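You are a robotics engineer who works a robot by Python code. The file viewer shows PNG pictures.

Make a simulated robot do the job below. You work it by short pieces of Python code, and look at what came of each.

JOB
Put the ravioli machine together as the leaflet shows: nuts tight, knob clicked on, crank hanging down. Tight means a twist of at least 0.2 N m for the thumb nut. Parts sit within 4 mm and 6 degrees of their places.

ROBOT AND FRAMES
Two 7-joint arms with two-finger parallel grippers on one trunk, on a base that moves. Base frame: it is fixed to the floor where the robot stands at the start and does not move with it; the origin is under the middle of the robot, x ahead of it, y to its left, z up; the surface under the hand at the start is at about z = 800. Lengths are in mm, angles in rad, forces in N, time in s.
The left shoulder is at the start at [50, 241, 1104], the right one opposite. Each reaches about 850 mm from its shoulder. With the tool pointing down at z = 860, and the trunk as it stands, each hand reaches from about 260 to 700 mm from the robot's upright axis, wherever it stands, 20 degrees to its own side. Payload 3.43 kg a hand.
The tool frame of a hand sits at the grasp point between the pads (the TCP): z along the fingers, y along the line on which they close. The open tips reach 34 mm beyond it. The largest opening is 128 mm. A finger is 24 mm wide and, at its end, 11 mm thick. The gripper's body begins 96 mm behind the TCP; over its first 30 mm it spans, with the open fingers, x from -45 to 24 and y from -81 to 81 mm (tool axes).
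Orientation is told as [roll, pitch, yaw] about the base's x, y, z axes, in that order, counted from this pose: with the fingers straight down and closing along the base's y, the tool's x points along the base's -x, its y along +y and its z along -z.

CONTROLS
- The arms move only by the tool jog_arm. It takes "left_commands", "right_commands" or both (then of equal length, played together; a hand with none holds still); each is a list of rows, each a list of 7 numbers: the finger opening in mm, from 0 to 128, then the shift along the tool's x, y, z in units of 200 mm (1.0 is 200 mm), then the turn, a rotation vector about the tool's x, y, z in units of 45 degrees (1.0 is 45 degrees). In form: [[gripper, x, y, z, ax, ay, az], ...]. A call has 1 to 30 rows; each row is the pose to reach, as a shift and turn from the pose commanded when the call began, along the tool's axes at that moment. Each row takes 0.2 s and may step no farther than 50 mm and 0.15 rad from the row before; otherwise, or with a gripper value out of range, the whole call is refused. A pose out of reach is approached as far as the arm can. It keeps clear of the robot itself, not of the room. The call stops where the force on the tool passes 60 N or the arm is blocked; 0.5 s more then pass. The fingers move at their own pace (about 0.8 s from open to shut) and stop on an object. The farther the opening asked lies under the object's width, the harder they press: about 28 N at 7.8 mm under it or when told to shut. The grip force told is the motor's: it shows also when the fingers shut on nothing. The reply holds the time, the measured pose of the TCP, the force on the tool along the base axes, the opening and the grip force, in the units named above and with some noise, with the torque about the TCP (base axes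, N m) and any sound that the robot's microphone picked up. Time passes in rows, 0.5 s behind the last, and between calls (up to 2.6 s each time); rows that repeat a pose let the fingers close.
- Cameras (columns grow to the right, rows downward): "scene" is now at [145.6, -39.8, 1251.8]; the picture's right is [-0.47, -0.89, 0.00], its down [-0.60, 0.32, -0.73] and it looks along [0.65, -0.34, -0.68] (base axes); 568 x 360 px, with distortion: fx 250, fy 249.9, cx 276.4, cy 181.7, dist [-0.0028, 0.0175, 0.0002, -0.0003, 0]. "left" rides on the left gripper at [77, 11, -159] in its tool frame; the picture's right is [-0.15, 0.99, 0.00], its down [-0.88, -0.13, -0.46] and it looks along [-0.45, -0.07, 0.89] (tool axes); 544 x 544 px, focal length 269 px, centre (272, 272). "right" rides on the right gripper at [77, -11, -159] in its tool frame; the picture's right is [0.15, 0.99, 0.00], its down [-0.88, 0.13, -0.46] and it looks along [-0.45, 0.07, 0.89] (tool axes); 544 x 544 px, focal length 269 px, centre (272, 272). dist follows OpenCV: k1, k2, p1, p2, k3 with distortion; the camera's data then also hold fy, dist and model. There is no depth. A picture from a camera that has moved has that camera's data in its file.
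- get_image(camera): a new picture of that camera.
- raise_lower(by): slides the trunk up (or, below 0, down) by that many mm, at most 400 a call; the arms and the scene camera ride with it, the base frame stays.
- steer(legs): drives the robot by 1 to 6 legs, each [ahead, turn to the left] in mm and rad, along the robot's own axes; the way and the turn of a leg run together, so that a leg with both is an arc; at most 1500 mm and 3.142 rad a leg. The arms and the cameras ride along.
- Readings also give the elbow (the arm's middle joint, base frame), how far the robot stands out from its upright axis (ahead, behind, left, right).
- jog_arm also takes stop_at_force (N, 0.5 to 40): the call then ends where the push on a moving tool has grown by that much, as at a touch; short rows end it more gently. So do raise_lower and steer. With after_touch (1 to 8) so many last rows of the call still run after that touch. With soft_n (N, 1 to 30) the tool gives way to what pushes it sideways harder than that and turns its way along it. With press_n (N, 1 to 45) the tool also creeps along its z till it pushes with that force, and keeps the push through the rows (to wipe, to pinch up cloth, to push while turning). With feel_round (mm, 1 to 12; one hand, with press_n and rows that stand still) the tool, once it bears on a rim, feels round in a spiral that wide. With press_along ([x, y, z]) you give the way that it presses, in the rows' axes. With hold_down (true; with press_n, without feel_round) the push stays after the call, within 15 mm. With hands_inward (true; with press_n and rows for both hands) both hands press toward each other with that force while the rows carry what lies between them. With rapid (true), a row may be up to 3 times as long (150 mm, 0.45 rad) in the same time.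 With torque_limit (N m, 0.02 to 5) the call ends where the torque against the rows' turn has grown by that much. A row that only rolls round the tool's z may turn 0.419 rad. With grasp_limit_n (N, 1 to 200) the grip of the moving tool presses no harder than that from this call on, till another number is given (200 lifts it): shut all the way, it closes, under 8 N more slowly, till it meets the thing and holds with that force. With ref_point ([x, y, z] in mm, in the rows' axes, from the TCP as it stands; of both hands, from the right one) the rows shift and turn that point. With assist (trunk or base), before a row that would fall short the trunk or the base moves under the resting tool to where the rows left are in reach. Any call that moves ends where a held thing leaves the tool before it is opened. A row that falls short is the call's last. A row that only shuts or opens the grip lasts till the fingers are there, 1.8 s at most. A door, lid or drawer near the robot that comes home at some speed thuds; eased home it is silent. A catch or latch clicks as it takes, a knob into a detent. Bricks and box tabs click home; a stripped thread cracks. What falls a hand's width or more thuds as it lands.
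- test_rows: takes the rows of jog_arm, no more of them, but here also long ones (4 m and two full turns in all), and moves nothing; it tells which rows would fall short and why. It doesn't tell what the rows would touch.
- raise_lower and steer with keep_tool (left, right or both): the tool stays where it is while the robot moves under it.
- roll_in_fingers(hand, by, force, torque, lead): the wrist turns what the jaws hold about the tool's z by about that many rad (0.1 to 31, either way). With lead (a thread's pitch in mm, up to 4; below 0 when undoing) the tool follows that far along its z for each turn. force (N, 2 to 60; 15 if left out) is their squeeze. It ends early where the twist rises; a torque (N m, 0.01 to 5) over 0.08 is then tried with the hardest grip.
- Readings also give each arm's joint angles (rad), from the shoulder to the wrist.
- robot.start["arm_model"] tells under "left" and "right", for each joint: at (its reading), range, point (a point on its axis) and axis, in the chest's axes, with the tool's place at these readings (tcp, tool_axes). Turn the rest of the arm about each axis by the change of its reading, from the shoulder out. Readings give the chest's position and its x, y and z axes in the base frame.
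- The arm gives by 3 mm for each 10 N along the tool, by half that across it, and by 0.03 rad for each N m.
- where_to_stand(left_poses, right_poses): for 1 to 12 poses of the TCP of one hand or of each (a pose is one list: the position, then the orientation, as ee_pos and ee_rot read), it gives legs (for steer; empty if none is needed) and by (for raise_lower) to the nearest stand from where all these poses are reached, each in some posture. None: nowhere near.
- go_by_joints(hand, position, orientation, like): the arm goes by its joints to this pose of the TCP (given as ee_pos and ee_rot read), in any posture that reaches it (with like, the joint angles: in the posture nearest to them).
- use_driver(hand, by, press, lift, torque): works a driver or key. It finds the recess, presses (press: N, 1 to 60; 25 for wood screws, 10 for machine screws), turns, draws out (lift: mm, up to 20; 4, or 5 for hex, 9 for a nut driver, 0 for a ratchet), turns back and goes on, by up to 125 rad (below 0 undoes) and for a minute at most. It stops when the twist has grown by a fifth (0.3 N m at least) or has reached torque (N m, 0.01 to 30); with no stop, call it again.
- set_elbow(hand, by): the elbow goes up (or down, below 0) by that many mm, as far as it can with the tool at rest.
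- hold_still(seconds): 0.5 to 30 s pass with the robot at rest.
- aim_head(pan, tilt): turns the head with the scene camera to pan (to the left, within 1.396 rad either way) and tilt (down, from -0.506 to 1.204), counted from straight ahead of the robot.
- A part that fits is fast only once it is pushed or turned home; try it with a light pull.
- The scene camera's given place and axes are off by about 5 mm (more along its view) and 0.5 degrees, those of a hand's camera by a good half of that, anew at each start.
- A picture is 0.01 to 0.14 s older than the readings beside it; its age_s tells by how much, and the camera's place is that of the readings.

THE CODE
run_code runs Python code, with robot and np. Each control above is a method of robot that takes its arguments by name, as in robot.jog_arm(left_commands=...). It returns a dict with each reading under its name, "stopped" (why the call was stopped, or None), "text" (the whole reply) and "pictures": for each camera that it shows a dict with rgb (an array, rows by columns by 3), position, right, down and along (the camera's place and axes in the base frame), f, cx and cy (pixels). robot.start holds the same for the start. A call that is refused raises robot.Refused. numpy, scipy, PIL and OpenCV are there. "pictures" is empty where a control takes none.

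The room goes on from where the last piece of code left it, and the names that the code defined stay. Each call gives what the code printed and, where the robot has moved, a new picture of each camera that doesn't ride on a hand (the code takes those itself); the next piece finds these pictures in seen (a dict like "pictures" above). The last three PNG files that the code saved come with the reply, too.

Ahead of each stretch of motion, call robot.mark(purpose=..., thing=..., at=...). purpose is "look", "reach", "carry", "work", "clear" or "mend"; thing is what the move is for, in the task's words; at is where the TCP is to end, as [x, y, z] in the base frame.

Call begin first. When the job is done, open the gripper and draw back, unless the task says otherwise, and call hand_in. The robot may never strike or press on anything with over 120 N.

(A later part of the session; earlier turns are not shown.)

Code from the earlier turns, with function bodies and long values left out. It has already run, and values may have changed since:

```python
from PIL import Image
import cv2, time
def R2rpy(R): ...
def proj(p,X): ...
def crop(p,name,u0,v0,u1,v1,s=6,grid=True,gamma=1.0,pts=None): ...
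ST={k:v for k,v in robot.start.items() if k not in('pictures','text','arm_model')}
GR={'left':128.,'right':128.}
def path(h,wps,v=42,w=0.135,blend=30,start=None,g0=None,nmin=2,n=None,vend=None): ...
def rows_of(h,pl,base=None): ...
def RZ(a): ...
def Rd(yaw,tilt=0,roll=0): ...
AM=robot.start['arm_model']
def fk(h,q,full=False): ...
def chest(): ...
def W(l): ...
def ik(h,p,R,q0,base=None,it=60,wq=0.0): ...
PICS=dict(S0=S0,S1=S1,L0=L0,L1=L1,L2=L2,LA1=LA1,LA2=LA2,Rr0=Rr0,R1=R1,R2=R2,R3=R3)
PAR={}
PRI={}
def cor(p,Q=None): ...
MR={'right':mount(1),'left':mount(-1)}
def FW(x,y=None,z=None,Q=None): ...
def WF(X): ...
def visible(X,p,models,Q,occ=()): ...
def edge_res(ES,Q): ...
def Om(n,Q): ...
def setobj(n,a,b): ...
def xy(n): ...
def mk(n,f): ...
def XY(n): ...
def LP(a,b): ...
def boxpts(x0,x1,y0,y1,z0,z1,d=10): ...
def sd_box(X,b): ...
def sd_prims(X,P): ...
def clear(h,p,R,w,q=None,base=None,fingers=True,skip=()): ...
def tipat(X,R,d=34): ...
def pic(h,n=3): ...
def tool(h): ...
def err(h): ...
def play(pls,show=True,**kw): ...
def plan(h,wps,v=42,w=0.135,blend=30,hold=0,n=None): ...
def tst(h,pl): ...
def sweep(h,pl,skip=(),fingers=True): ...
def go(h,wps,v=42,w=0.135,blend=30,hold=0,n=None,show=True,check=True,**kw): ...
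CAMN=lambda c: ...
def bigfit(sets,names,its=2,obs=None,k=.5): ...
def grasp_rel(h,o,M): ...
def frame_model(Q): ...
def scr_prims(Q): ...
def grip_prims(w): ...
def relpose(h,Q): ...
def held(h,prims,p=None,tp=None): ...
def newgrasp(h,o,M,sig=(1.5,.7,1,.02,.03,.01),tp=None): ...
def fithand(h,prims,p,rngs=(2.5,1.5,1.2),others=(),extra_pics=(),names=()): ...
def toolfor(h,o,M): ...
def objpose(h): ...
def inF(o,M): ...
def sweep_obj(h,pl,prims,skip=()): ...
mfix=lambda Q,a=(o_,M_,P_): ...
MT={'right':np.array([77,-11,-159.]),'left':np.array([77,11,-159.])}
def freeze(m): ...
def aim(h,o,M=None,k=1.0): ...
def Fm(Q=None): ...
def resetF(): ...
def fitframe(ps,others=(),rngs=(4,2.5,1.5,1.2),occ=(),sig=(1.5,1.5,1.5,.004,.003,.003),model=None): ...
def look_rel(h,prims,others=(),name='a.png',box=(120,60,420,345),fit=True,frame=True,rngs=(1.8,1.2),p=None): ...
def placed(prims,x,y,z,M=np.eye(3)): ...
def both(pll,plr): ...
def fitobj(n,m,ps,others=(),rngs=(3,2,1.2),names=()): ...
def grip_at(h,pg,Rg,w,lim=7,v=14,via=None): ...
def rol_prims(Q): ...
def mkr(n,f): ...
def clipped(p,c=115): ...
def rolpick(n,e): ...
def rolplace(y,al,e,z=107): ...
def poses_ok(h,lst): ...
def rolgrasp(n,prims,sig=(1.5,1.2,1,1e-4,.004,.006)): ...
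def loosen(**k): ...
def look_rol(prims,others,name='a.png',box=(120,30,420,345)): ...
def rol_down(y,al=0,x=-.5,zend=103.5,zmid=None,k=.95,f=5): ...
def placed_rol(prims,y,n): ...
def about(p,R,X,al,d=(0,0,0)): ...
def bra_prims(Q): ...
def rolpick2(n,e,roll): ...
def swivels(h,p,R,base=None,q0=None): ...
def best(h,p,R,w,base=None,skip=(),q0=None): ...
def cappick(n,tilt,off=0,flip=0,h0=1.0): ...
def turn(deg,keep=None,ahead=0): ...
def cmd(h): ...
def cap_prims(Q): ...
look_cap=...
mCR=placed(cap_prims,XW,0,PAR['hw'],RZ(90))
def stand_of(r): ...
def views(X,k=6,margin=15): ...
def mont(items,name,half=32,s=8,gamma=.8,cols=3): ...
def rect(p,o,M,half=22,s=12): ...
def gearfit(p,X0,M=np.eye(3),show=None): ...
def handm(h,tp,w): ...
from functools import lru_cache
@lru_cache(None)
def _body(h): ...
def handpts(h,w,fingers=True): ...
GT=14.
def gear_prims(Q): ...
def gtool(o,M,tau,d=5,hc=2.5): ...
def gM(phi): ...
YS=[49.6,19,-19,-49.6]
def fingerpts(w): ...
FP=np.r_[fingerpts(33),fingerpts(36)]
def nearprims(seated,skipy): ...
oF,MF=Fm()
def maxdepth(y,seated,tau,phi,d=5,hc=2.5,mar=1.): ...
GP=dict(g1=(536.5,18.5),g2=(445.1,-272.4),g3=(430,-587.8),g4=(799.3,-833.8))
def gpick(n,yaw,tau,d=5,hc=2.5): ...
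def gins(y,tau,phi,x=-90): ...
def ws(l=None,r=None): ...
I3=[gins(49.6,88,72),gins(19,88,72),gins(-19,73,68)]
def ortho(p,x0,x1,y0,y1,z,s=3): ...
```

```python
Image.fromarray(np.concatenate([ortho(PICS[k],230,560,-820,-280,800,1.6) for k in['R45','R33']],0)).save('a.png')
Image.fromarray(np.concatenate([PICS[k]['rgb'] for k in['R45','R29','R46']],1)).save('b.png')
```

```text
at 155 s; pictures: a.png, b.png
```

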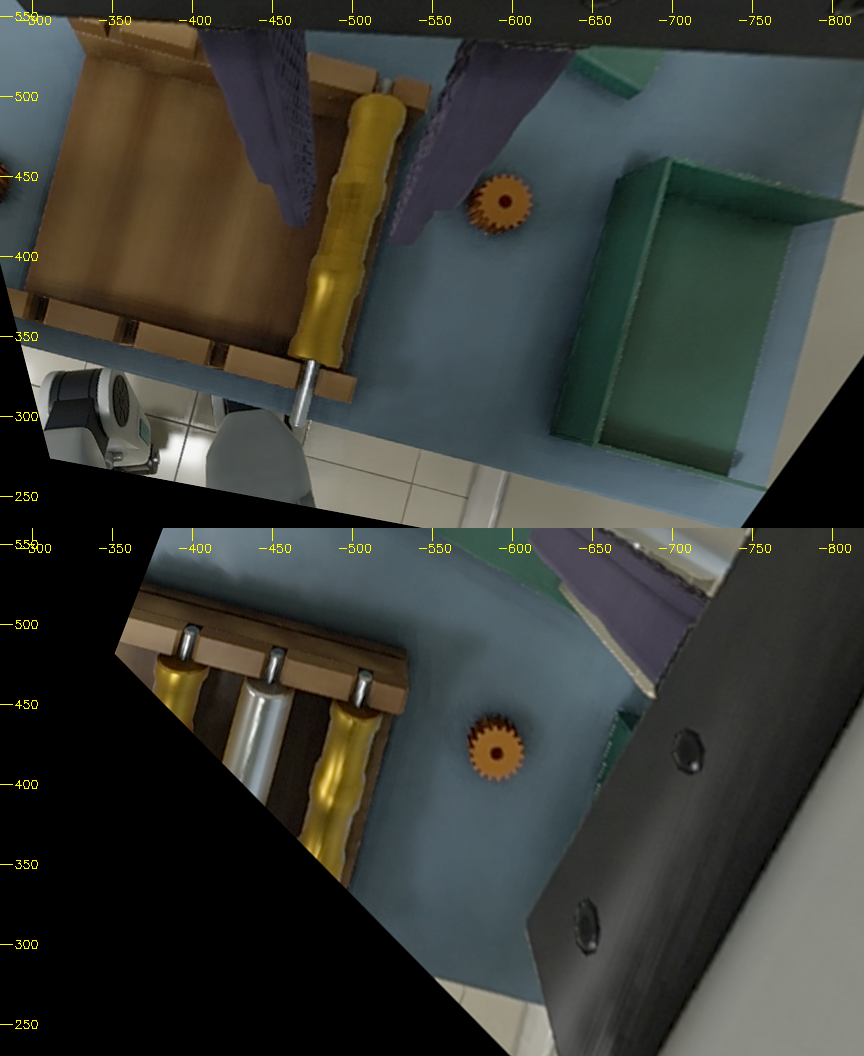

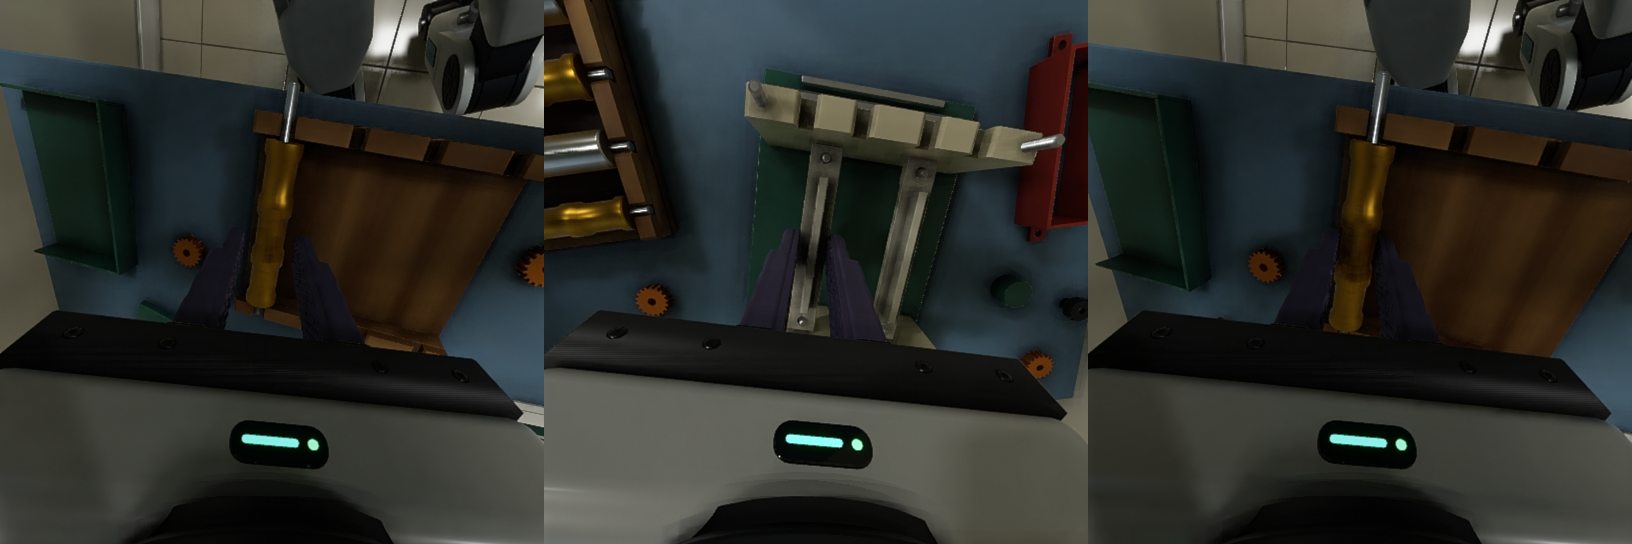

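```python
rng=np.random.default_rng(0)
def allik(h,p,R,base=None,n=40,seeds=()):
    rg=np.array(AM[h]['range']); out=[]
    for s in list(seeds)+[rg[:,0]+(rg[:,1]-rg[:,0])*rng.random(7) for _ in range(n)]:
        q,e,a=ik(h,p,R,s,base,it=50)
        if e<1 and a<.005: out.append(q)
    return out
def elb(h,q,base=None):
    if base is None: cpos,cR=chest()
    else: cpos,cR=np.array([base[0],base[1],base[3] if len(base)>3 else 1103.]),RZ(base[2])
    return fk(h,q,True)[2][3]@cR.T+cpos
def marg(h,q): rg=np.array(AM[h]['range']); return np.minimum(q-rg[:,0],rg[:,1]-q).min()
print(AM['left']['range']); print(fk('right',np.array(ST['right_joint angles']),True)[2].round(0))
for base in[(135,-329,20,1103),(82,-382,15,1103),(82,-382,30,1103),(135,-329,45,1042)]:
    p,R=gins(-49.6,70,60); S=allik('right',p,R,base,60); S=sorted([q for q in S if q[5]>0 and q[1]<1.57],key=lambda q:elb('right',q,base)[2])
    print(base,len(S))
    for q in S[::max(1,len(S)//5)]: print('   ',q.round(2),elb('right',q,base).round(0),round(marg('right',q),2))
```

```text
[[-1.15192, 2.96706], [-0.40143, 2.56563], [-2.56563, 2.56563], [0.03491, 2.51327], [-2.86234, 2.86234], [-2.00713, 2.00713], [-3.00197, 3.00197]]
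[[  50. -177.    0.]
 [  50. -241.    0.]
 [  41. -333.   -6.]
 [  39. -551.  -13.]
 [ 127. -566.   26.]
 [ 314. -556.  108.]
 [ 350. -552.   67.]]
code10:19: RuntimeWarning: divide by zero encountered in scalar divide
  dq*=min(1,.4/np.abs(dq).max()); q=np.clip(q+dq,lo,hi)
(135, -329, 20, 1103) 15
    [ 0.3  -0.19 -0.37  2.06  1.8   1.95 -0.96] [ 344. -441.  819.] 0.06
    [ 0.25 -0.34 -0.28  2.06  1.7   1.79 -0.99] [ 314. -406.  826.] 0.07
    [ 0.25 -0.36 -0.27  2.06  1.69  1.77 -0.99] [ 309. -402.  828.] 0.04
    [ 0.25 -0.36 -0.27  2.06  1.68  1.77 -0.99] [ 309. -401.  828.] 0.04
    [ 2.    0.35 -2.31  2.06 -1.78  1.92  1.07] [ 554. -533. 1215.] 0.09
(82, -382, 15, 1103) 16
    [ 0.54 -0.26 -0.43  1.65  1.92  1.95 -0.77] [ 332. -473.  857.] 0.05
    [ 0.5  -0.35 -0.34  1.65  1.81  1.86 -0.8 ] [ 312. -452.  859.] 0.05
    [ 0.5  -0.36 -0.34  1.65  1.81  1.85 -0.8 ] [ 311. -450.  859.] 0.04
    [ 1.84  0.18 -2.15  1.65 -1.92  1.95  0.78] [ 493. -564. 1174.] 0.05
    [ 1.87  0.17 -2.18  1.65 -1.88  1.92  0.79] [ 490. -559. 1182.] 0.08
    [ 2.06 -0.01 -2.45  1.65 -1.63  1.66  0.85] [ 460. -514. 1235.] 0.12
(82, -382, 30, 1103) 20
    [ 0.41 -0.16 -0.2   1.93  1.81  1.95 -0.9 ] [ 340. -451.  830.] 0.06
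    [ 0.39 -0.24 -0.15  1.93  1.74  1.87 -0.92] [ 323. -434.  833.] 0.14
    [ 1.96  0.49 -2.3   1.93 -1.82  1.97  0.98] [ 542. -548. 1197.] 0.04
    [ 1.97  0.48 -2.32  1.93 -1.8   1.95  0.99] [ 540. -545. 1201.] 0.06
    [ 2.02  0.43 -2.39  1.93 -1.76  1.88  1.  ] [ 534. -535. 1215.] 0.12
(135, -329, 45, 1042) 0
at 155 s; pictures: none, as the robot has not moved
```

```python
import warnings; warnings.filterwarnings('ignore')
def circle(h,p,R,base,q0,step=.12,n=26):
    "solutions along the self-motion from q0"
    q,e,a=ik(h,p,R,q0,base,it=60)
    if e>1 or a>.005: return []
    out=[q]
    for sg in(1,-1):
        qq=q.copy(); last=None
        for k in range(n):
            pp,RR,pts,ax=fk(h,qq,True); J=np.r_[np.cross(ax,pp-pts).T/300,ax.T]; v=np.linalg.svd(J)[2][-1]
            if last is None: v=v*np.sign(v[np.argmax(np.abs(v))])*sg
            elif v@last<0: v=-v
            last=v; q2,e,a=ik(h,p,R,qq+v*step,base,it=8)
            if e>1 or a>.005 or np.linalg.norm(q2-qq)<step*.3: break
            qq=q2; out=out+[qq] if sg>0 else [qq]+out
    return out
LP={'g1':gpick('g1',-15,88),'g2':gpick('g2',-28,88),'g3':gpick('g3',-82,71),'i1':gins(49.6,88,72),'i3':gins(-19,72,68),'i4':gins(-49.6,88,72)}
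base=(82,-382,15,1103)
for k,(p,R) in LP.items():
    S=allik('left',p,R,base,30); S=sorted([q for q in S if q[1]<1.57],key=lambda q:-marg('left',q))
    print(k,len(S))
    for q in S[:4]: print('   ',q.round(2),elb('left',q,base).round(0),round(marg('left',q),2))
```

```text
g1 16
    [-0.19  0.4   0.19  1.78 -1.31  0.63 -1.4 ] [  2. -25. 820.] 0.74
    [-0.21  0.76 -0.11  1.78 -0.56  0.31 -1.89] [-14.  62. 878.] 0.74
    [ 0.76  1.26 -1.58  1.78 -1.79 -0.67 -0.2 ] [  68.  164. 1021.] 0.74
    [ 0.15  1.18 -0.81  1.78 -2.1  -0.46 -0.05] [ 27. 144. 975.] 0.74
g2 20
    [-0.37  0.57 -0.59  2.19 -0.52 -0.03 -2.41] [-52.  -6. 848.] 0.32
    [-0.4   0.53 -0.56  2.19  0.77 -0.03  2.56] [-57. -16. 845.] 0.32
    [ 0.24  0.9  -1.33  2.19 -1.38 -0.58 -1.26] [ 61. 100. 901.] 0.32
    [-0.3   0.64 -0.69  2.19 -1.33 -0.12 -1.55] [-37.  18. 854.] 0.32
g3 13
    [ 0.72  0.09 -1.37  1.68 -1.92  0.54 -0.52] [267. -74. 873.] 0.49
    [ 1.16  0.08 -1.82  1.68 -2.07  0.12  0.05] [339. -57. 973.] 0.48
    [ 0.63  0.07 -1.27  1.68 -1.95  0.64 -0.58] [248. -86. 855.] 0.47
    [ 1.28  0.04 -1.94  1.68 -0.37 -0.06 -1.53] [ 354.  -65. 1006.] 0.44
i1 5
    [ 1.47 -0.25 -1.86  1.12  0.18 -0.53  0.03] [ 376. -152. 1069.] 0.15
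    [ 1.5  -0.26 -1.9   1.12  0.18 -0.53  0.09] [ 377. -154. 1077.] 0.14
    [ 0.95 -0.29 -1.13  1.12  0.15 -0.63 -0.94] [ 329. -176.  940.] 0.11
    [ 1.71 -0.36 -2.2   1.12  0.13 -0.49  0.56] [ 374. -183. 1131.] 0.04
i3 15
    [ 1.41  0.05 -1.7   1.39  0.61 -0.3  -0.56] [ 365.  -61. 1050.] 0.45
    [ 1.42  0.05 -1.72  1.39  0.58 -0.3  -0.51] [ 366.  -62. 1054.] 0.45
    [ 1.19  0.05 -1.42  1.39  0.78 -0.45 -1.03] [348. -66. 989.] 0.45
    [ 1.18  0.05 -1.41  1.39 -2.36  0.46  2.1 ] [348. -67. 988.] 0.45
i4 9
    [ 1.13  0.05 -1.5   1.66  0.07 -0.84 -0.4 ] [341. -68. 973.] 0.45
    [ 1.5   0.01 -1.87  1.66  0.06 -0.81  0.12] [ 371.  -73. 1076.] 0.41
    [ 0.84 -0.02 -1.21  1.66  0.07 -0.86 -0.82] [301. -98. 901.] 0.39
    [ 1.79 -0.13 -2.16  1.66  0.04 -0.8   0.58] [ 373. -113. 1158.] 0.27
at 155 s; pictures: none, as the robot has not moved
```

```python
def tobase(base):
    cp_,cR=chest(); M=cR@RZ(base[2]).T; o=np.array([base[0],base[1],base[3]])
    return lambda p,R:(cp_+M@(np.array(p,float)-o),M@R)
def tst_at(h,wps,base,start=None):
    T=tobase(base); wp=[(*T(w[0],w[1]),w[2] if len(w)>2 else 50) for w in wps]
    return robot.test_rows(**{h+'_commands':rows_of(h,wp,cmd(h))})['text']
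def back(pR,s,up=0): return (pR[0]-pR[1][:,2]*s+[0,0,up],pR[1])
for base in[(82,-382,5,1103),(82,-382,15,1103),(47,-418,5,1103),(47,-418,5,1042)]:
    print(base)
    for g,i in[('g1','i1'),('g2','i1'),('g3','i3')]:
        t=tst_at('left',[back(LP['g1'],40,60)]+([] if g=='g1' else [back(LP[g],30,50)])+[LP[g],back(LP[g],0,80),back(LP[i],40),LP[i]],base); print('  ',g,t[:330])
```

```text
(82, -382, 5, 1103)
   g1 left hand would fall short: row 1, 2, 3, 4, 5 (row 1: joint 3, 7 at its end (1 is at the shoulder); short by 6.0 mm and 0.087 rad; another posture of the arm reaches the last pose; with assist the robot looks for a place from which the rows are in reach)
   g2 left hand would fall short: row 1, 2, 3, 4, 5, 6 (row 1: joint 3, 7 at its end (1 is at the shoulder); short by 6.0 mm and 0.087 rad; another posture of the arm reaches the last pose; with assist the robot looks for a place from which the rows are in reach)
   g3 left hand would fall short: row 1, 2, 3, 4, 5, 6 (row 1: joint 3, 7 at its end (1 is at the shoulder); short by 6.0 mm and 0.087 rad; another posture of the arm reaches the last pose; with assist the robot looks for a place from which the rows are in reach)
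(82, -382, 15, 1103)
   g1 left hand would fall short: row 1, 2, 3, 4, 5 (row 1: joint 7 at its end (1 is at the shoulder); short by 21.0 mm and 0.227 rad; another posture of the arm reaches the last pose; with assist the robot looks for a place from which the rows are in reach)
   g2 left hand would fall short: row 1, 2, 3, 4, 5, 6 (row 1: joint 7 at its end (1 is at the shoulder); short by 21.0 mm and 0.227 rad; another posture of the arm reaches the last pose; with assist the robot looks for a place from which the rows are in reach)
   g3 left hand would fall short: row 1, 2, 5, 6 (row 1: joint 7 at its end (1 is at the shoulder); short by 21.0 mm and 0.227 rad; another posture of the arm reaches the last pose; with assist the robot looks for a place from which the rows are in reach)
(47, -418, 5, 1103)
   g1 left hand would fall short: row 1, 2, 3, 4, 5 (row 1: joint 3, 7 at its end (1 is at the shoulder); short by 3.0 mm and 0.035 rad; another posture of the arm reaches the last pose; with assist the robot looks for a place from which the rows are in reach)
   g2 left hand would fall short: row 1, 2, 3, 4, 5, 6 (row 1: joint 3, 7 at its end (1 is at the shoulder); short by 3.0 mm and 0.035 rad; another posture of the arm reaches the last pose; with assist the robot looks for a place from which the rows are in reach)
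   g3 left hand would fall short: row 1, 2, 3, 4, 5, 6 (row 1: joint 3, 7 at its end (1 is at the shoulder); short by 3.0 mm and 0.035 rad; another posture of the arm reaches the last pose; with assist the robot looks for a place from which the rows are in reach)
(47, -418, 5, 1042)
   g1 left hand would fall short: row 2, 3 (row 2: joint 3, 7 at its end (1 is at the shoulder); short by 35.0 mm and 0.0 rad; another posture of the arm reaches the last pose; with assist the robot looks for a place from which the rows are in reach)
   g2 left hand would fall short: row 2, 3, 4, 5, 6 (row 2: joint 3, 7 at its end (1 is at the shoulder); short by 194.0 mm and 0.175 rad; another posture of the arm reaches the last pose; with assist the robot looks for a place from which the rows are in reach)
   g3 left hand would fall short: row 2, 3 (row 2: joint 3, 7 at its end (1 is at the shoulder); short by 373.0 mm and 0.873 rad; another posture of the arm reaches the last pose; with assist the robot looks for a place from which the rows are in reach)
at 155 s; pictures: scene
```

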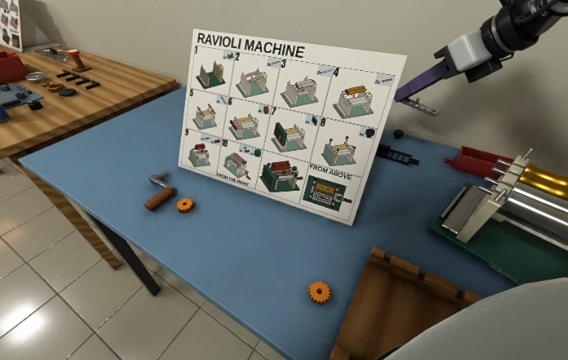

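```python
def fkw(h,q,base=None):
    if base is None: cpos,cR=chest()
    else: cpos,cR=np.array([base[0],base[1],base[3]]),RZ(base[2])
    p,R=fk(h,q)[:2]; return cpos+cR@p,cR@R
def jwps(h,q0,q1,n,base=None): return [fkw(h,q0+(q1-q0)*s,base) for s in np.linspace(0,1,n+1)[1:]]
qL=np.array(ST['left_joint angles'])
for base in[(82,-382,5,1103),(82,-382,15,1103),(47,-418,5,1103),(82,-382,5,1042)]:
    print(base)
    q1=ik('left',*back(LP['g1'],40,60),[0.9,1.26,-1.58,1.78,-1.79,-0.67,-0.2],base)[0]; print(q1.round(2)); pre=jwps('left',qL,q1,6,base)
    for g,i in[('g1','i1'),('g2','i1'),('g3','i3')]:
        t=tst_at('left',pre+([] if g=='g1' else [back(LP[g],30,50)])+[LP[g],back(LP[g],0,80),back(LP[i],40),LP[i]],base); print('  ',g,t[:330])
```

```text
(82, -382, 5, 1103)
[ 0.71  1.71 -1.66  2.07 -1.74 -0.85 -0.2 ]
   g1 left hand would fall short: row 9, 10 (row 9: joint 5 at its end (1 is at the shoulder); short by 46.0 mm and 0.419 rad; another posture of the arm reaches the last pose; with assist the robot looks for a place from which the rows are in reach)
   g2 left hand would fall short: row 9, 10, 11 (row 9: joint 4 at its end (1 is at the shoulder); short by 4.0 mm and 0.0 rad; another posture of the arm reaches the last pose; with assist the robot looks for a place from which the rows are in reach)
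   g3 left hand would fall short: row 10, 11 (row 10: joint 5, 7 at its end (1 is at the shoulder); short by 10.0 mm and 0.192 rad; another posture of the arm reaches the last pose; with assist the robot looks for a place from which the rows are in reach)
(82, -382, 15, 1103)
[ 0.85  1.49 -1.62  2.   -1.78 -0.63 -0.17]
   g1 left hand would fall short: row 9, 10 (row 9: joint 5 at its end (1 is at the shoulder); short by 44.0 mm and 0.401 rad; another posture of the arm reaches the last pose; with assist the robot looks for a place from which the rows are in reach)
   g2 left hand would fall short: row 10, 11 (row 10: the arm would meet the robot's body; short by 169.0 mm and 2.321 rad; another posture of the arm reaches the last pose; with assist the robot looks for a place from which the rows are in reach)
   g3 left hand would fall short: row 10, 11 (row 10: joint 5, 7 at its end (1 is at the shoulder); short by 5.0 mm and 0.105 rad; another posture of the arm reaches the last pose; with assist the robot looks for a place from which the rows are in reach)
(47, -418, 5, 1103)
[ 0.79  1.66 -1.64  1.91 -1.82 -0.78 -0.02]
   g1 left hand would fall short: row 9, 10 (row 9: joint 5 at its end (1 is at the shoulder); short by 48.0 mm and 0.436 rad; another posture of the arm reaches the last pose; with assist the robot looks for a place from which the rows are in reach)
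   g2 left hand would fall short: row 10, 11 (row 10: joint 3, 7 at its end (1 is at the shoulder); short by 183.0 mm and 2.531 rad; another posture of the arm reaches the last pose; with assist the robot looks for a place from which the rows are in reach)
   g3 left hand would fall short: row 10, 11 (row 10: joint 5, 7 at its end (1 is at the shoulder); short by 8.0 mm and 0.157 rad; another posture of the arm reaches the last pose; with assist the robot looks for a place from which the rows are in reach)
(82, -382, 5, 1042)
[ 0.8   1.87 -1.6   2.2  -1.73 -0.71 -0.13]
   g1 left hand would fall short: row 9, 10 (row 9: joint 1, 2 at its end (1 is at the shoulder); short by 195.0 mm and 1.728 rad; another posture of the arm reaches the last pose; with assist the robot looks for a place from which the rows are in reach)
   g2 left hand would fall short: row 7, 8, 9, 10, 11 (row 7: joint 4 at its end (1 is at the shoulder); short by 145.0 mm and 0.14 rad; another posture of the arm reaches the last pose; with assist the robot looks for a place from which the rows are in reach)
   g3 left hand would fall short: row 7 (row 7: joint 4 at its end (1 is at the shoulder); short by 336.0 mm and 0.803 rad; another posture of the arm reaches the last pose; with assist the robot looks for a place from which the rows are in reach)
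at 155 s; pictures: scene
```

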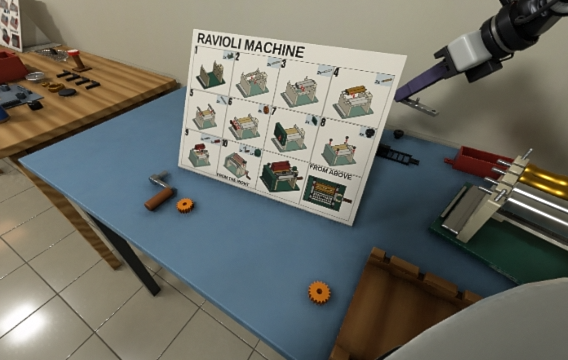

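```python
def seqtest(base,yaw2=-28,verbose=False):
    LP['g2']=gpick('g2',yaw2,88)
    q1,e,a=ik('left',*back(LP['g1'],40,60),[0.9,1.26,-1.58,1.78,-1.79,-0.67,-0.2],base); pre=jwps('left',qL,q1,5,base)
    def J(pa,sa,pb,sb,n=4):
        qa=ik('left',*pa,sa,base)[0]; qb=ik('left',*pb,sb,base)[0]; return jwps('left',qa,qb,n,base)[:-1]+[pb]
    s1=[0.9,1.2,-1.58,1.78,-1.5,-0.67,-0.2]; si=[1.47,-0.1,-1.86,1.12,0.18,-0.53,0.03]; s2=[0.7,1.0,-1.7,2.19,-1.38,-0.7,-0.8]; s3=[1.35,0.05,-2.,1.68,-0.3,-0.3,-1.5]
    A=pre+[LP['g1'],back(LP['g1'],10,50)]+J(back(LP['g1'],10,50),s1,back(LP['i1'],50),si)+[LP['i1'],back(LP['i1'],50)]
    B=A+J(back(LP['i1'],50),si,back(LP['g2'],20,40),s2)+[LP['g2'],back(LP['g2'],0,50)]+J(back(LP['g2'],0,50),s2,back(LP['i1'],50),si)
    C=A+J(back(LP['i1'],50),si,back(LP['g3'],20,50),s3,3)+[LP['g3'],back(LP['g3'],0,70)]+J(back(LP['g3'],0,70),s3,back(LP['i3'],40),si,3)+[LP['i3']]
    return [tst_at('left',X,base)[:150] for X in(B,C)]
for base in[(82,-382,5,1103),(82,-382,5,1160),(82,-382,12,1160),(47,-418,5,1103),(47,-418,5,1160),(47,-418,-3,1160),(47,-418,5,1210)]:
    print(base,*seqtest(base),sep='\n    ')
```

```text
(82, -382, 5, 1103)
    left hand would fall short: row 5, 6, 7, 8, 9, 10, 11, 12, 13, 14, 15, 16, 21, 22, 23 (row 5: joint 3, 7 at its end (1 is at the shoulder); short by 3
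    left hand would fall short: row 5, 6, 7, 8, 9, 10, 11, 12, 13, 14, 15, 16, 17, 18, 19, 20, 21, 22 (row 5: joint 3, 7 at its end (1 is at the shoulder)
(82, -382, 5, 1160)
    left hand would fall short: row 4, 5, 6, 7, 8, 9, 10, 11, 12, 13, 14, 15, 16, 21, 22, 23 (row 4: joint 3 at its end (1 is at the shoulder); short by 2
    left hand would fall short: row 4, 5, 6, 7, 8, 9, 10, 11, 12, 13, 14, 15, 16, 17, 18, 19, 20, 21, 22 (row 4: joint 3 at its end (1 is at the shoulder)
(82, -382, 12, 1160)
    left hand would fall short: row 8, 9, 10, 11, 12, 13, 14, 15, 16, 21, 22, 23 (row 8: joint 3, 5 at its end (1 is at the shoulder); short by 30.0 mm an
    left hand would fall short: row 8, 9, 10, 11, 12, 13, 14, 15, 16, 17, 18, 19, 20, 21, 22 (row 8: joint 3, 5 at its end (1 is at the shoulder); short b
(47, -418, 5, 1103)
    left hand would fall short: row 8, 20 (row 8: joint 3, 5 at its end (1 is at the shoulder); short by 107.0 mm and 4.957 rad; another posture of the ar
    left hand would fall short: row 8 (row 8: joint 3, 5 at its end (1 is at the shoulder); short by 107.0 mm and 4.957 rad; another posture of the arm re
(47, -418, 5, 1160)
    left hand would fall short: row 8, 9, 10, 11, 12, 13, 14, 15, 16, 21, 22, 23 (row 8: joint 3, 5 at its end (1 is at the shoulder); short by 31.0 mm an
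    left hand would fall short: row 8, 9, 10, 11, 12, 13, 14, 15, 20, 21, 22 (row 8: joint 3, 5 at its end (1 is at the shoulder); short by 31.0 mm and 1.
(47, -418, -3, 1160)
    left hand would fall short: row 8 (row 8: joint 5 at its end (1 is at the shoulder); short by 101.0 mm and 4.765 rad; another posture of the arm reach
    left hand would fall short: row 8, 15 (row 8: joint 5 at its end (1 is at the shoulder); short by 101.0 mm and 4.765 rad; another posture of the arm r
(47, -418, 5, 1210)
    left hand would fall short: row 8, 9, 10, 11, 12, 13, 14, 15, 16, 21, 22, 23 (row 8: joint 3, 5 at its end (1 is at the shoulder); short by 31.0 mm an
    left hand would fall short: row 8, 9, 10, 11, 12, 13, 14, 15, 20, 21, 22 (row 8: joint 3, 5 at its end (1 is at the shoulder); short by 31.0 mm and 1.
at 155 s; pictures: scene
```

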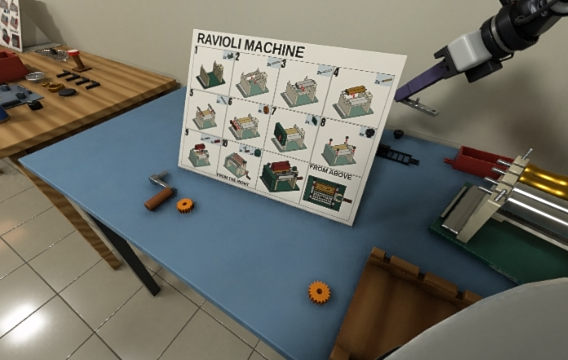

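```python
def track(h,q,wps,base=None,v=15,w=.06):
    p0,R0_=fkw(h,q,base); pl=path(h,[(x[0],x[1],50) for x in wps],v=v,w=w,start=(p0,R0_),blend=20); Q=[];E=0
    for p,R,g in pl:
        q,e,a=ik(h,p,R,q,base,it=10); Q.append(q); E=max(E,e,a*300)
    return np.array(Q),E,pl
def rep(h,Q,E,base=None):
    m=min(marg(h,q) for q in Q); d=np.abs(np.diff(Q,axis=0)).max()
    return f"end {Q[-1].round(2)} elb {elb(h,Q[-1],base).round(0)} marg {m:.2f} maxstep {d:.2f} min|j6| {np.abs(Q[:,5]).min():.2f} maxj2 {Q[:,1].max():.2f} err {E:.1f}"
for base in[(64,-400,12,1103),(64,-400,12,1160),(47,-418,15,1130)]:
    print(base); LP['g2']=gpick('g2',-28,88); LP['g3']=gpick('g3',-82,69); LP['i2']=gins(19,88,72); LP['i4']=gins(-49.6,69,62)
    q=ik('left',*back(LP['g1'],40,50),[0.8,1.1,-1.55,1.78,-1.6,-0.67,-0.3],base)[0]; print('  q0',q.round(2),elb('left',q,base).round(0))
    for nm,wps in[('g1',[LP['g1']]),('i1',[back(LP['g1'],60,90),back(LP['i1'],120,0),LP['i1']]),('g2',[back(LP['i1'],120),back(LP['g2'],10,70),LP['g2']]),('i2',[back(LP['g2'],0,70),back(LP['i2'],90),LP['i2']]),('g3',[back(LP['i2'],100),back(LP['g3'],30,70),LP['g3']]),('i4',[back(LP['g3'],30,70),back(LP['i4'],90),LP['i4']])]:
        Q,E,pl=track('left',q,wps,base); q=Q[-1]; print('  ',nm,rep('left',Q,E,base))
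```

```text
(64, -400, 12, 1103)
  q0 [ 0.8   1.51 -1.59  1.92 -1.83 -0.68 -0.09] [  26.  154. 1076.]
   g1 end [ 0.78  1.3  -1.6   1.72 -1.81 -0.7  -0.12] elb [  71.  148. 1030.] marg 0.61 maxstep 0.05 min|j6| 0.68 maxj2 1.50 err 0.0
   i1 end [ 1.15 -0.14 -1.37  1.15  0.21 -0.58 -0.62] elb [ 349. -156.  982.] marg 0.18 maxstep 0.13 min|j6| 0.47 maxj2 1.64 err 0.0
   g2 end [ 0.9   0.92 -2.05  2.19 -1.3  -0.99 -1.04] elb [163. 109. 971.] marg 0.09 maxstep 0.09 min|j6| 0.59 maxj2 1.03 err 0.0
   i2 end [ 1.11 -0.04 -1.37  1.33  0.16 -0.67 -0.59] elb [ 342. -128.  970.] marg 0.11 maxstep 0.08 min|j6| 0.67 maxj2 1.00 err 0.0
   g3 end [ 1.35  0.12 -1.97  1.71 -0.5  -0.05 -1.36] elb [ 353.  -73. 1026.] marg 0.37 maxstep 0.08 min|j6| 0.05 maxj2 0.35 err 0.0
   i4 end [ 1.67  0.16 -1.97  1.48  0.75 -0.15 -0.37] elb [ 358.  -60. 1126.] marg 0.52 maxstep 0.06 min|j6| 0.05 maxj2 0.45 err 0.0
(64, -400, 12, 1160)
  q0 [ 0.74  1.38 -1.64  1.76 -1.85 -0.79 -0.1 ] [  51.  151. 1101.]
   g1 end [ 0.72  1.17 -1.65  1.53 -1.85 -0.82 -0.08] elb [  94.  137. 1054.] marg 0.77 maxstep 0.06 min|j6| 0.79 maxj2 1.37 err 0.0
   i1 end [ 1.06 -0.16 -1.41  1.04  0.05 -0.47 -0.51] elb [ 337. -166. 1015.] marg 0.24 maxstep 0.10 min|j6| 0.47 maxj2 1.51 err 0.0
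   g2 end [ 0.8   0.84 -2.04  1.98 -1.42 -1.02 -0.92] elb [166.  91. 999.] marg 0.25 maxstep 0.10 min|j6| 0.49 maxj2 0.96 err 0.0
   i2 end [ 1.02 -0.06 -1.41  1.24  0.01 -0.56 -0.49] elb [ 330. -136. 1002.] marg 0.28 maxstep 0.08 min|j6| 0.56 maxj2 0.93 err 0.1
   g3 end [ 1.14  0.12 -1.91  1.57 -0.81  0.03 -1.24] elb [ 331.  -77. 1023.] marg 0.35 maxstep 0.08 min|j6| 0.01 maxj2 0.34 err 0.0
   i4 end [ 1.52  0.14 -1.96  1.41  0.45 -0.13 -0.2 ] elb [ 359.  -64. 1136.] marg 0.53 maxstep 0.06 min|j6| 0.01 maxj2 0.43 err 0.0
(47, -418, 15, 1130)
  q0 [ 0.86  1.35 -1.61  1.73 -1.93 -0.66  0.03] [  18.  133. 1072.]
   g1 end [ 0.83  1.15 -1.63  1.51 -1.93 -0.7   0.02] elb [  65.  120. 1030.] marg 0.79 maxstep 0.06 min|j6| 0.66 maxj2 1.34 err 0.0
   i1 end [ 1.19 -0.2  -1.49  0.97  0.22 -0.41 -0.54] elb [ 323. -178. 1020.] marg 0.20 maxstep 0.13 min|j6| 0.41 maxj2 1.47 err 0.0
   g2 end [ 0.93  0.86 -2.06  2.03 -1.37 -0.93 -0.89] elb [137.  88. 995.] marg 0.22 maxstep 0.10 min|j6| 0.43 maxj2 0.98 err 0.0
   i2 end [ 1.15 -0.09 -1.48  1.18  0.16 -0.51 -0.51] elb [ 317. -145. 1007.] marg 0.26 maxstep 0.09 min|j6| 0.51 maxj2 0.95 err 0.1
   g3 end [ 1.21  0.12 -1.88  1.57 -0.73  0.12 -1.27] elb [ 306.  -80. 1014.] marg 0.32 maxstep 0.09 min|j6| 0.01 maxj2 0.32 err 0.0
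   i4 end [ 1.66  0.06 -2.07  1.33  0.49  0.   -0.08] elb [ 332.  -91. 1147.] marg 0.46 maxstep 0.06 min|j6| 0.00 maxj2 0.38 err 0.0
at 155 s; pictures: none, as the robot has not moved
```

```python
print(views((250,-360,700),12,10))
ks=[v[1] for v in views((250,-360,700),40,10)]
ks=[k for k in ks if k in('R30','R35','R40','R45','R31','R36','R52','R53','R50','R24','R26')][:6]
print(ks)
ims=[(255*(PICS[k]['rgb']/255.)**.6).astype(np.uint8) for k in ks]
while len(ims)<6: ims.append(ims[0]*0)
Image.fromarray(np.concatenate([np.concatenate(ims[:3],1),np.concatenate(ims[3:6],1)],0)).save('a.png')
```

```text
[(224, 'R46', 436, 16, 338), (253, 'R45', 418, 29, 368), (269, 'R40', 281, 18, 371), (271, 'R35', 328, 24, 373), (385, 'R26', 124, 426, 491), (403, 'R52', 82, 363, 512), (412, 'R24', 135, 409, 508), (431, 'R50', 96, 351, 530), (448, 'L0', 21, 97, 680), (480, 'L14', 118, 140, 602), (480, 'L2', 118, 140, 602), (510, 'R1', 453, 61, 733)]
['R45', 'R40', 'R35', 'R26', 'R52', 'R24']
at 155 s; pictures: a.png
```

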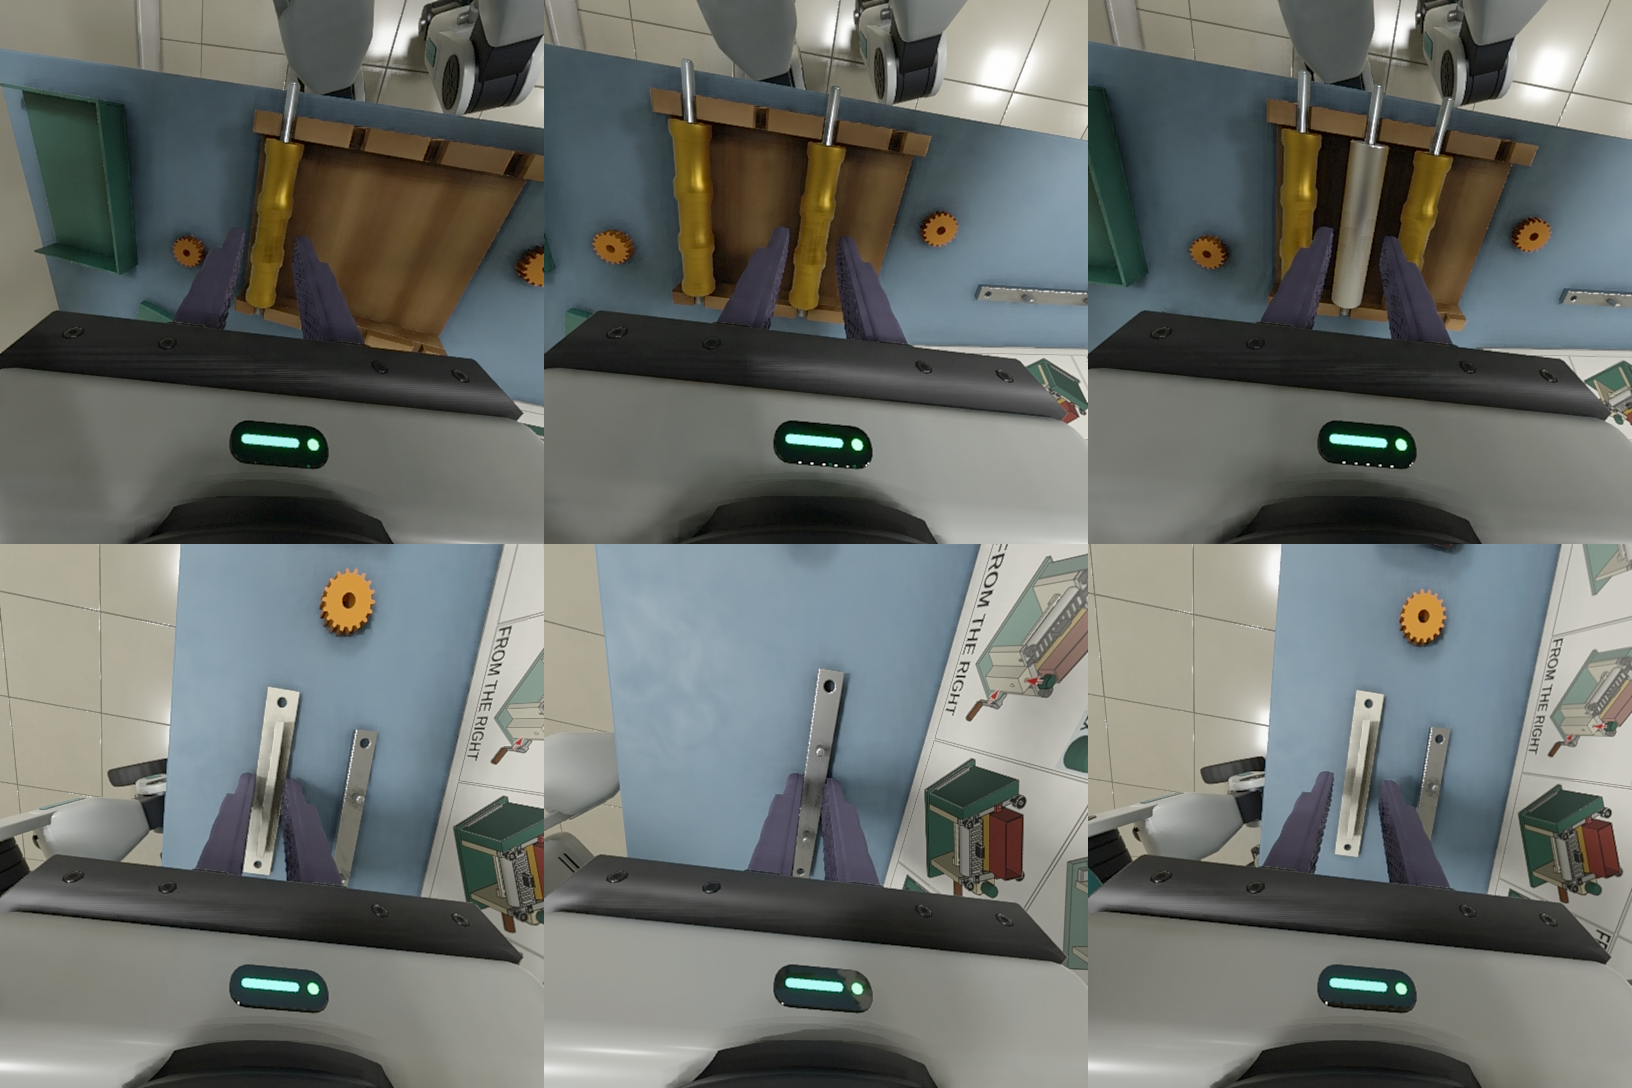

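```python
PAR['H_r1']=0.002
Mc=Fm()[1]@RZ(90); XW=80.8
hov=toolfor('right',FW(-XW,0,143),Mc); seat=toolfor('right',FW(-XW,0,111.4),Mc)
print(hov[0],R2rpy(hov[1]),seat[0])
cp_,cR=chest(); hd=np.degrees(np.arctan2(cR[1,0],cR[0,0])); b1=(*(cp_[:2]-95*cR[:2,0]),hd,cp_[2]); b2=(b1[0],b1[1],12,cp_[2]); print(b1,b2)
p0,R0_=tool('right'); p1=p0-95*cR[:,0]; qR=np.array(ST['right_joint angles'])
q=qR.copy()
for a in np.linspace(hd,12,12):
    q,e,an=ik('right',p1,R0_,q,(b1[0],b1[1],a,b1[3]))
print(q.round(2),e,elb('right',q,b2))
Q,E,pl=track('right',q,[hov,seat],b2); print(rep('right',Q,E,b2))
T=tobase(b2); mid=[(*tobase((b1[0],b1[1],a,b1[3]))(p1,R0_),0) for a in np.linspace(hd,12,4)[1:]]
print(robot.test_rows(right_commands=rows_of('right',mid+[(*T(*hov),0),(*T(*seat),0)],cmd('right')))['text'])
```

```text
[ 668.03 -525.99  976.41] [0.   0.73 2.62] [ 668.03 -525.99  944.81]
(np.float64(68.058), np.float64(-396.707), np.float64(45.28360004325285), np.float64(1042.5)) (np.float64(68.058), np.float64(-396.707), 12, np.float64(1042.5))
[ 1.89  0.66 -1.78  1.18 -1.2   0.94 -0.22] 0.019597476044838427 [ 443.28 -742.35 1118.8 ]
end [ 2.22  0.52 -2.16  1.79 -1.77  1.46  1.91] elb [ 418. -713. 1202.] marg 0.40 maxstep 0.12 min|j6| 0.86 maxj2 0.73 err 0.0
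every row is in reach
at 155 s; pictures: scene
```

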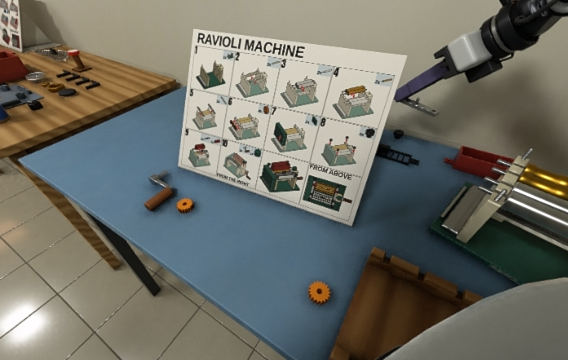

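```python
robot.mark(purpose='carry',thing='second cap bar',at=[float(x) for x in seat[0]])
r=turn(0,ahead=-95)
if not r['stopped']:
    cp_,cR=chest(); r=turn(12-np.degrees(np.arctan2(cR[1,0],cR[0,0])),keep='right')
print(ST['right_joint angles'],ST['right_elbow'],ST['chest position'],ST['left_ee_pos'])
```

```text
R t 156.2 p [783.7, -442.1, 974.4] r [0.007, 0.732, -2.252] F [-0.4, 0.2, -1.6] T [-0.03, -0.02, 0.01] w 15.4 g 16.7 stop: None
   > stops so far: 1
base [  68.5 -396.2 1040.8] 45.3
R t 161.9 p [784.3, -445.2, 975.0] r [0.008, 0.727, -2.258] F [-0.2, 0.0, -1.7] T [-0.05, 0.03, 0.0] w 15.4 g 17.0 stop: None
   > stops so far: 1
base [  68.  -396.  1040.4] 11.8
[1.876, 0.66, -1.749, 1.169, -1.22, 0.96, -0.211] [441.7, -745.1, 1115.7] [68.0, -396.0, 1040.4] [309.5, 131.6, 960.4]
at 162 s; pictures: scene
```

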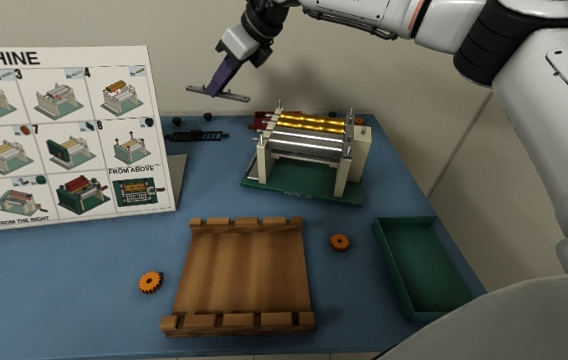

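```python
pl=plan('right',[(hov[0],hov[1],0)],v=30,w=.11)
print(len(pl),sweep('right',pl),sweep_obj('right',pl,cap_prims),tst('right',pl),GR)
```

```text
15 {'leaflet': 109.0, 'lstand': 160.5, 'frame': 31.6, 'wall': 153.7, 'table': 140.8, 'r2': 28.0, 'r1': 48.2, 'r3': 26.4, 'r4': 42.8, 'capR': 132.2} {'leaflet': 138.6, 'lstand': 127.9, 'frame': 9.4, 'wall': 140.1, 'table': 140.5, 'r2': 22.9, 'r1': 22.9, 'r3': 22.9, 'r4': 22.9, 'capR': 147.3} every row is in reach {'left': 128, 'right': 0}
at 162 s; pictures: scene
```

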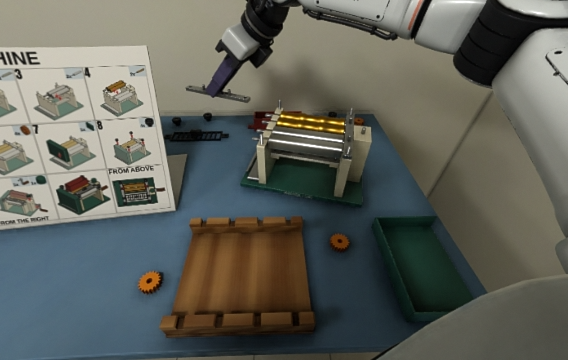

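```python
r=play({'right':pl})
PAR['H_r1']=0.002; PRI['H_r1']=(0.002,.006)
p=look_cap(others=[mCR],box=(120,20,420,345))
o,M=objpose('right'); print(inF(o,M))
```

```text
R t 165.3 p [667.0, -526.5, 975.4] r [0.007, 0.732, 2.624] F [0.0, -0.3, -1.5] T [0.0, 0.0, 0.05] w 15.4 g 16.3 stop: None
   > right joints allow a turn about the tool's z of: [1.222, -4.712]
   > stops so far: 1
   err [ 1.36  0.69 -0.39] [-4.91  2.04 -4.1 ]
cost 8.8 n 127
H_x=-0.3±0.3; H_y=-0.1±0.2; H_z=-0.6±0.9; H_r0=-0.0020±0.0046; H_r1=0.0034±0.0058; H_r2=0.0076±0.0048
frame shift [ 0.02  0.73  0.73 -0.19  0.93  0.47] med res [(162, np.float64(0.2))]
holes [-81.77 -72.73 141.99] [-80.86  75.07 142.17]
a.png box (120, 20, 420, 345) s 4
(array([-81.32,   1.17, 142.08]), array([-0.15, -0.26, 89.65]))
at 165 s; pictures: scene, a.png
```

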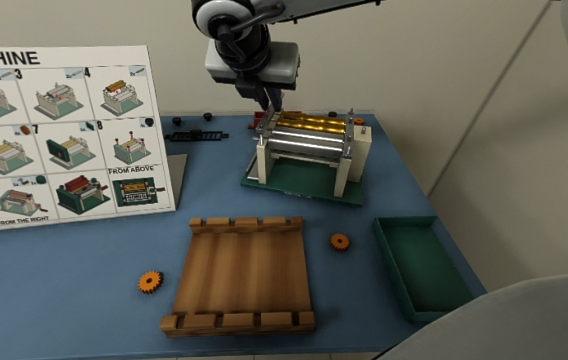

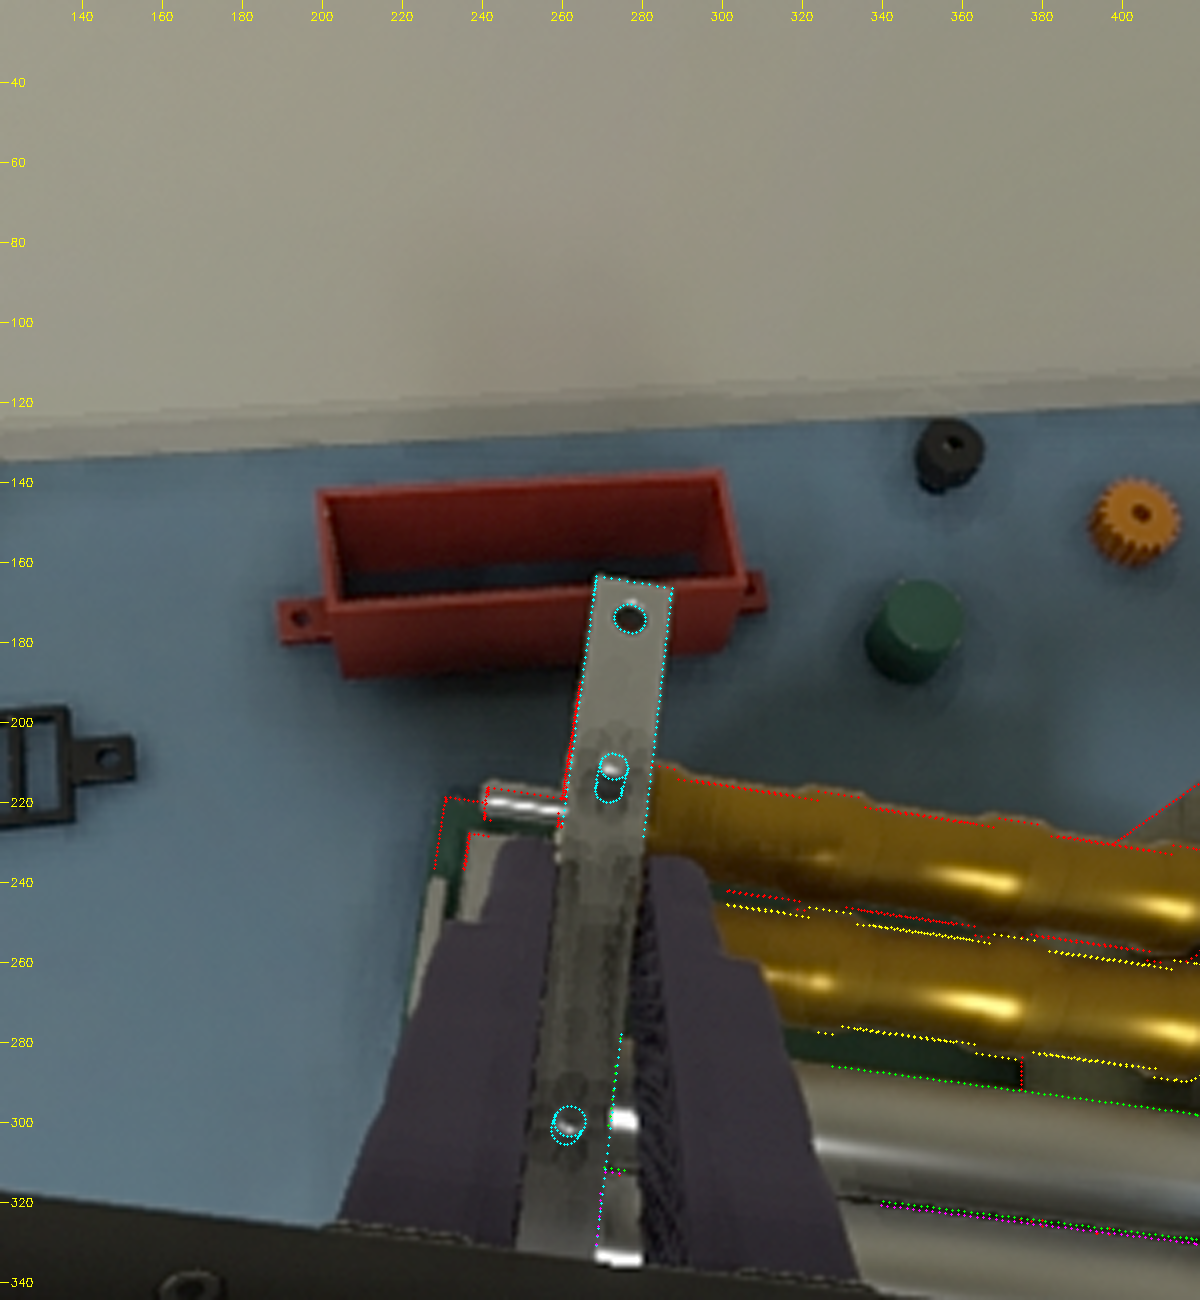

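```python
a=aim('right',FW(-XW,0.4,135.2),Fm()[1]@RZ(90))
r=go('right',[(*a,0)],v=3.5,hold=1,stop_at_force=4)
p=look_cap(others=[mCR],box=(215,150,335,250))
crop(p,'b.png',255,155,300,200,24,gamma=.6,pts=proj(cor(p),FW(-XW,73.8,133.4)))
```

```text
R t 166.6 p [666.9, -526.3, 968.3] r [-0.001, 0.727, 2.619] F [1.3, -0.3, -1.7] T [-0.01, 0.01, 0.04] w 15.4 g 16.4 stop: None
   > right joints allow a turn about the tool's z of: [1.222, -4.887]
   > stops so far: 1
   err [ 0.07  1.28 -1.6 ] [ 0.51  1.5  -7.23]
cost 5.5 n 127
H_x=-0.3±0.3; H_y=-0.1±0.1; H_z=-0.5±0.9; H_r0=-0.0019±0.0046; H_r1=0.0028±0.0058; H_r2=0.0074±0.0047
frame shift [-1.38  1.17 -0.61 -1.01  0.61  1.03] med res [(166, np.float64(0.19))]
holes [-81.24 -73.6  135.36] [-80.94  74.2  134.97]
a.png box (215, 150, 335, 250) s 11
at 167 s; pictures: scene, a.png, b.png
```

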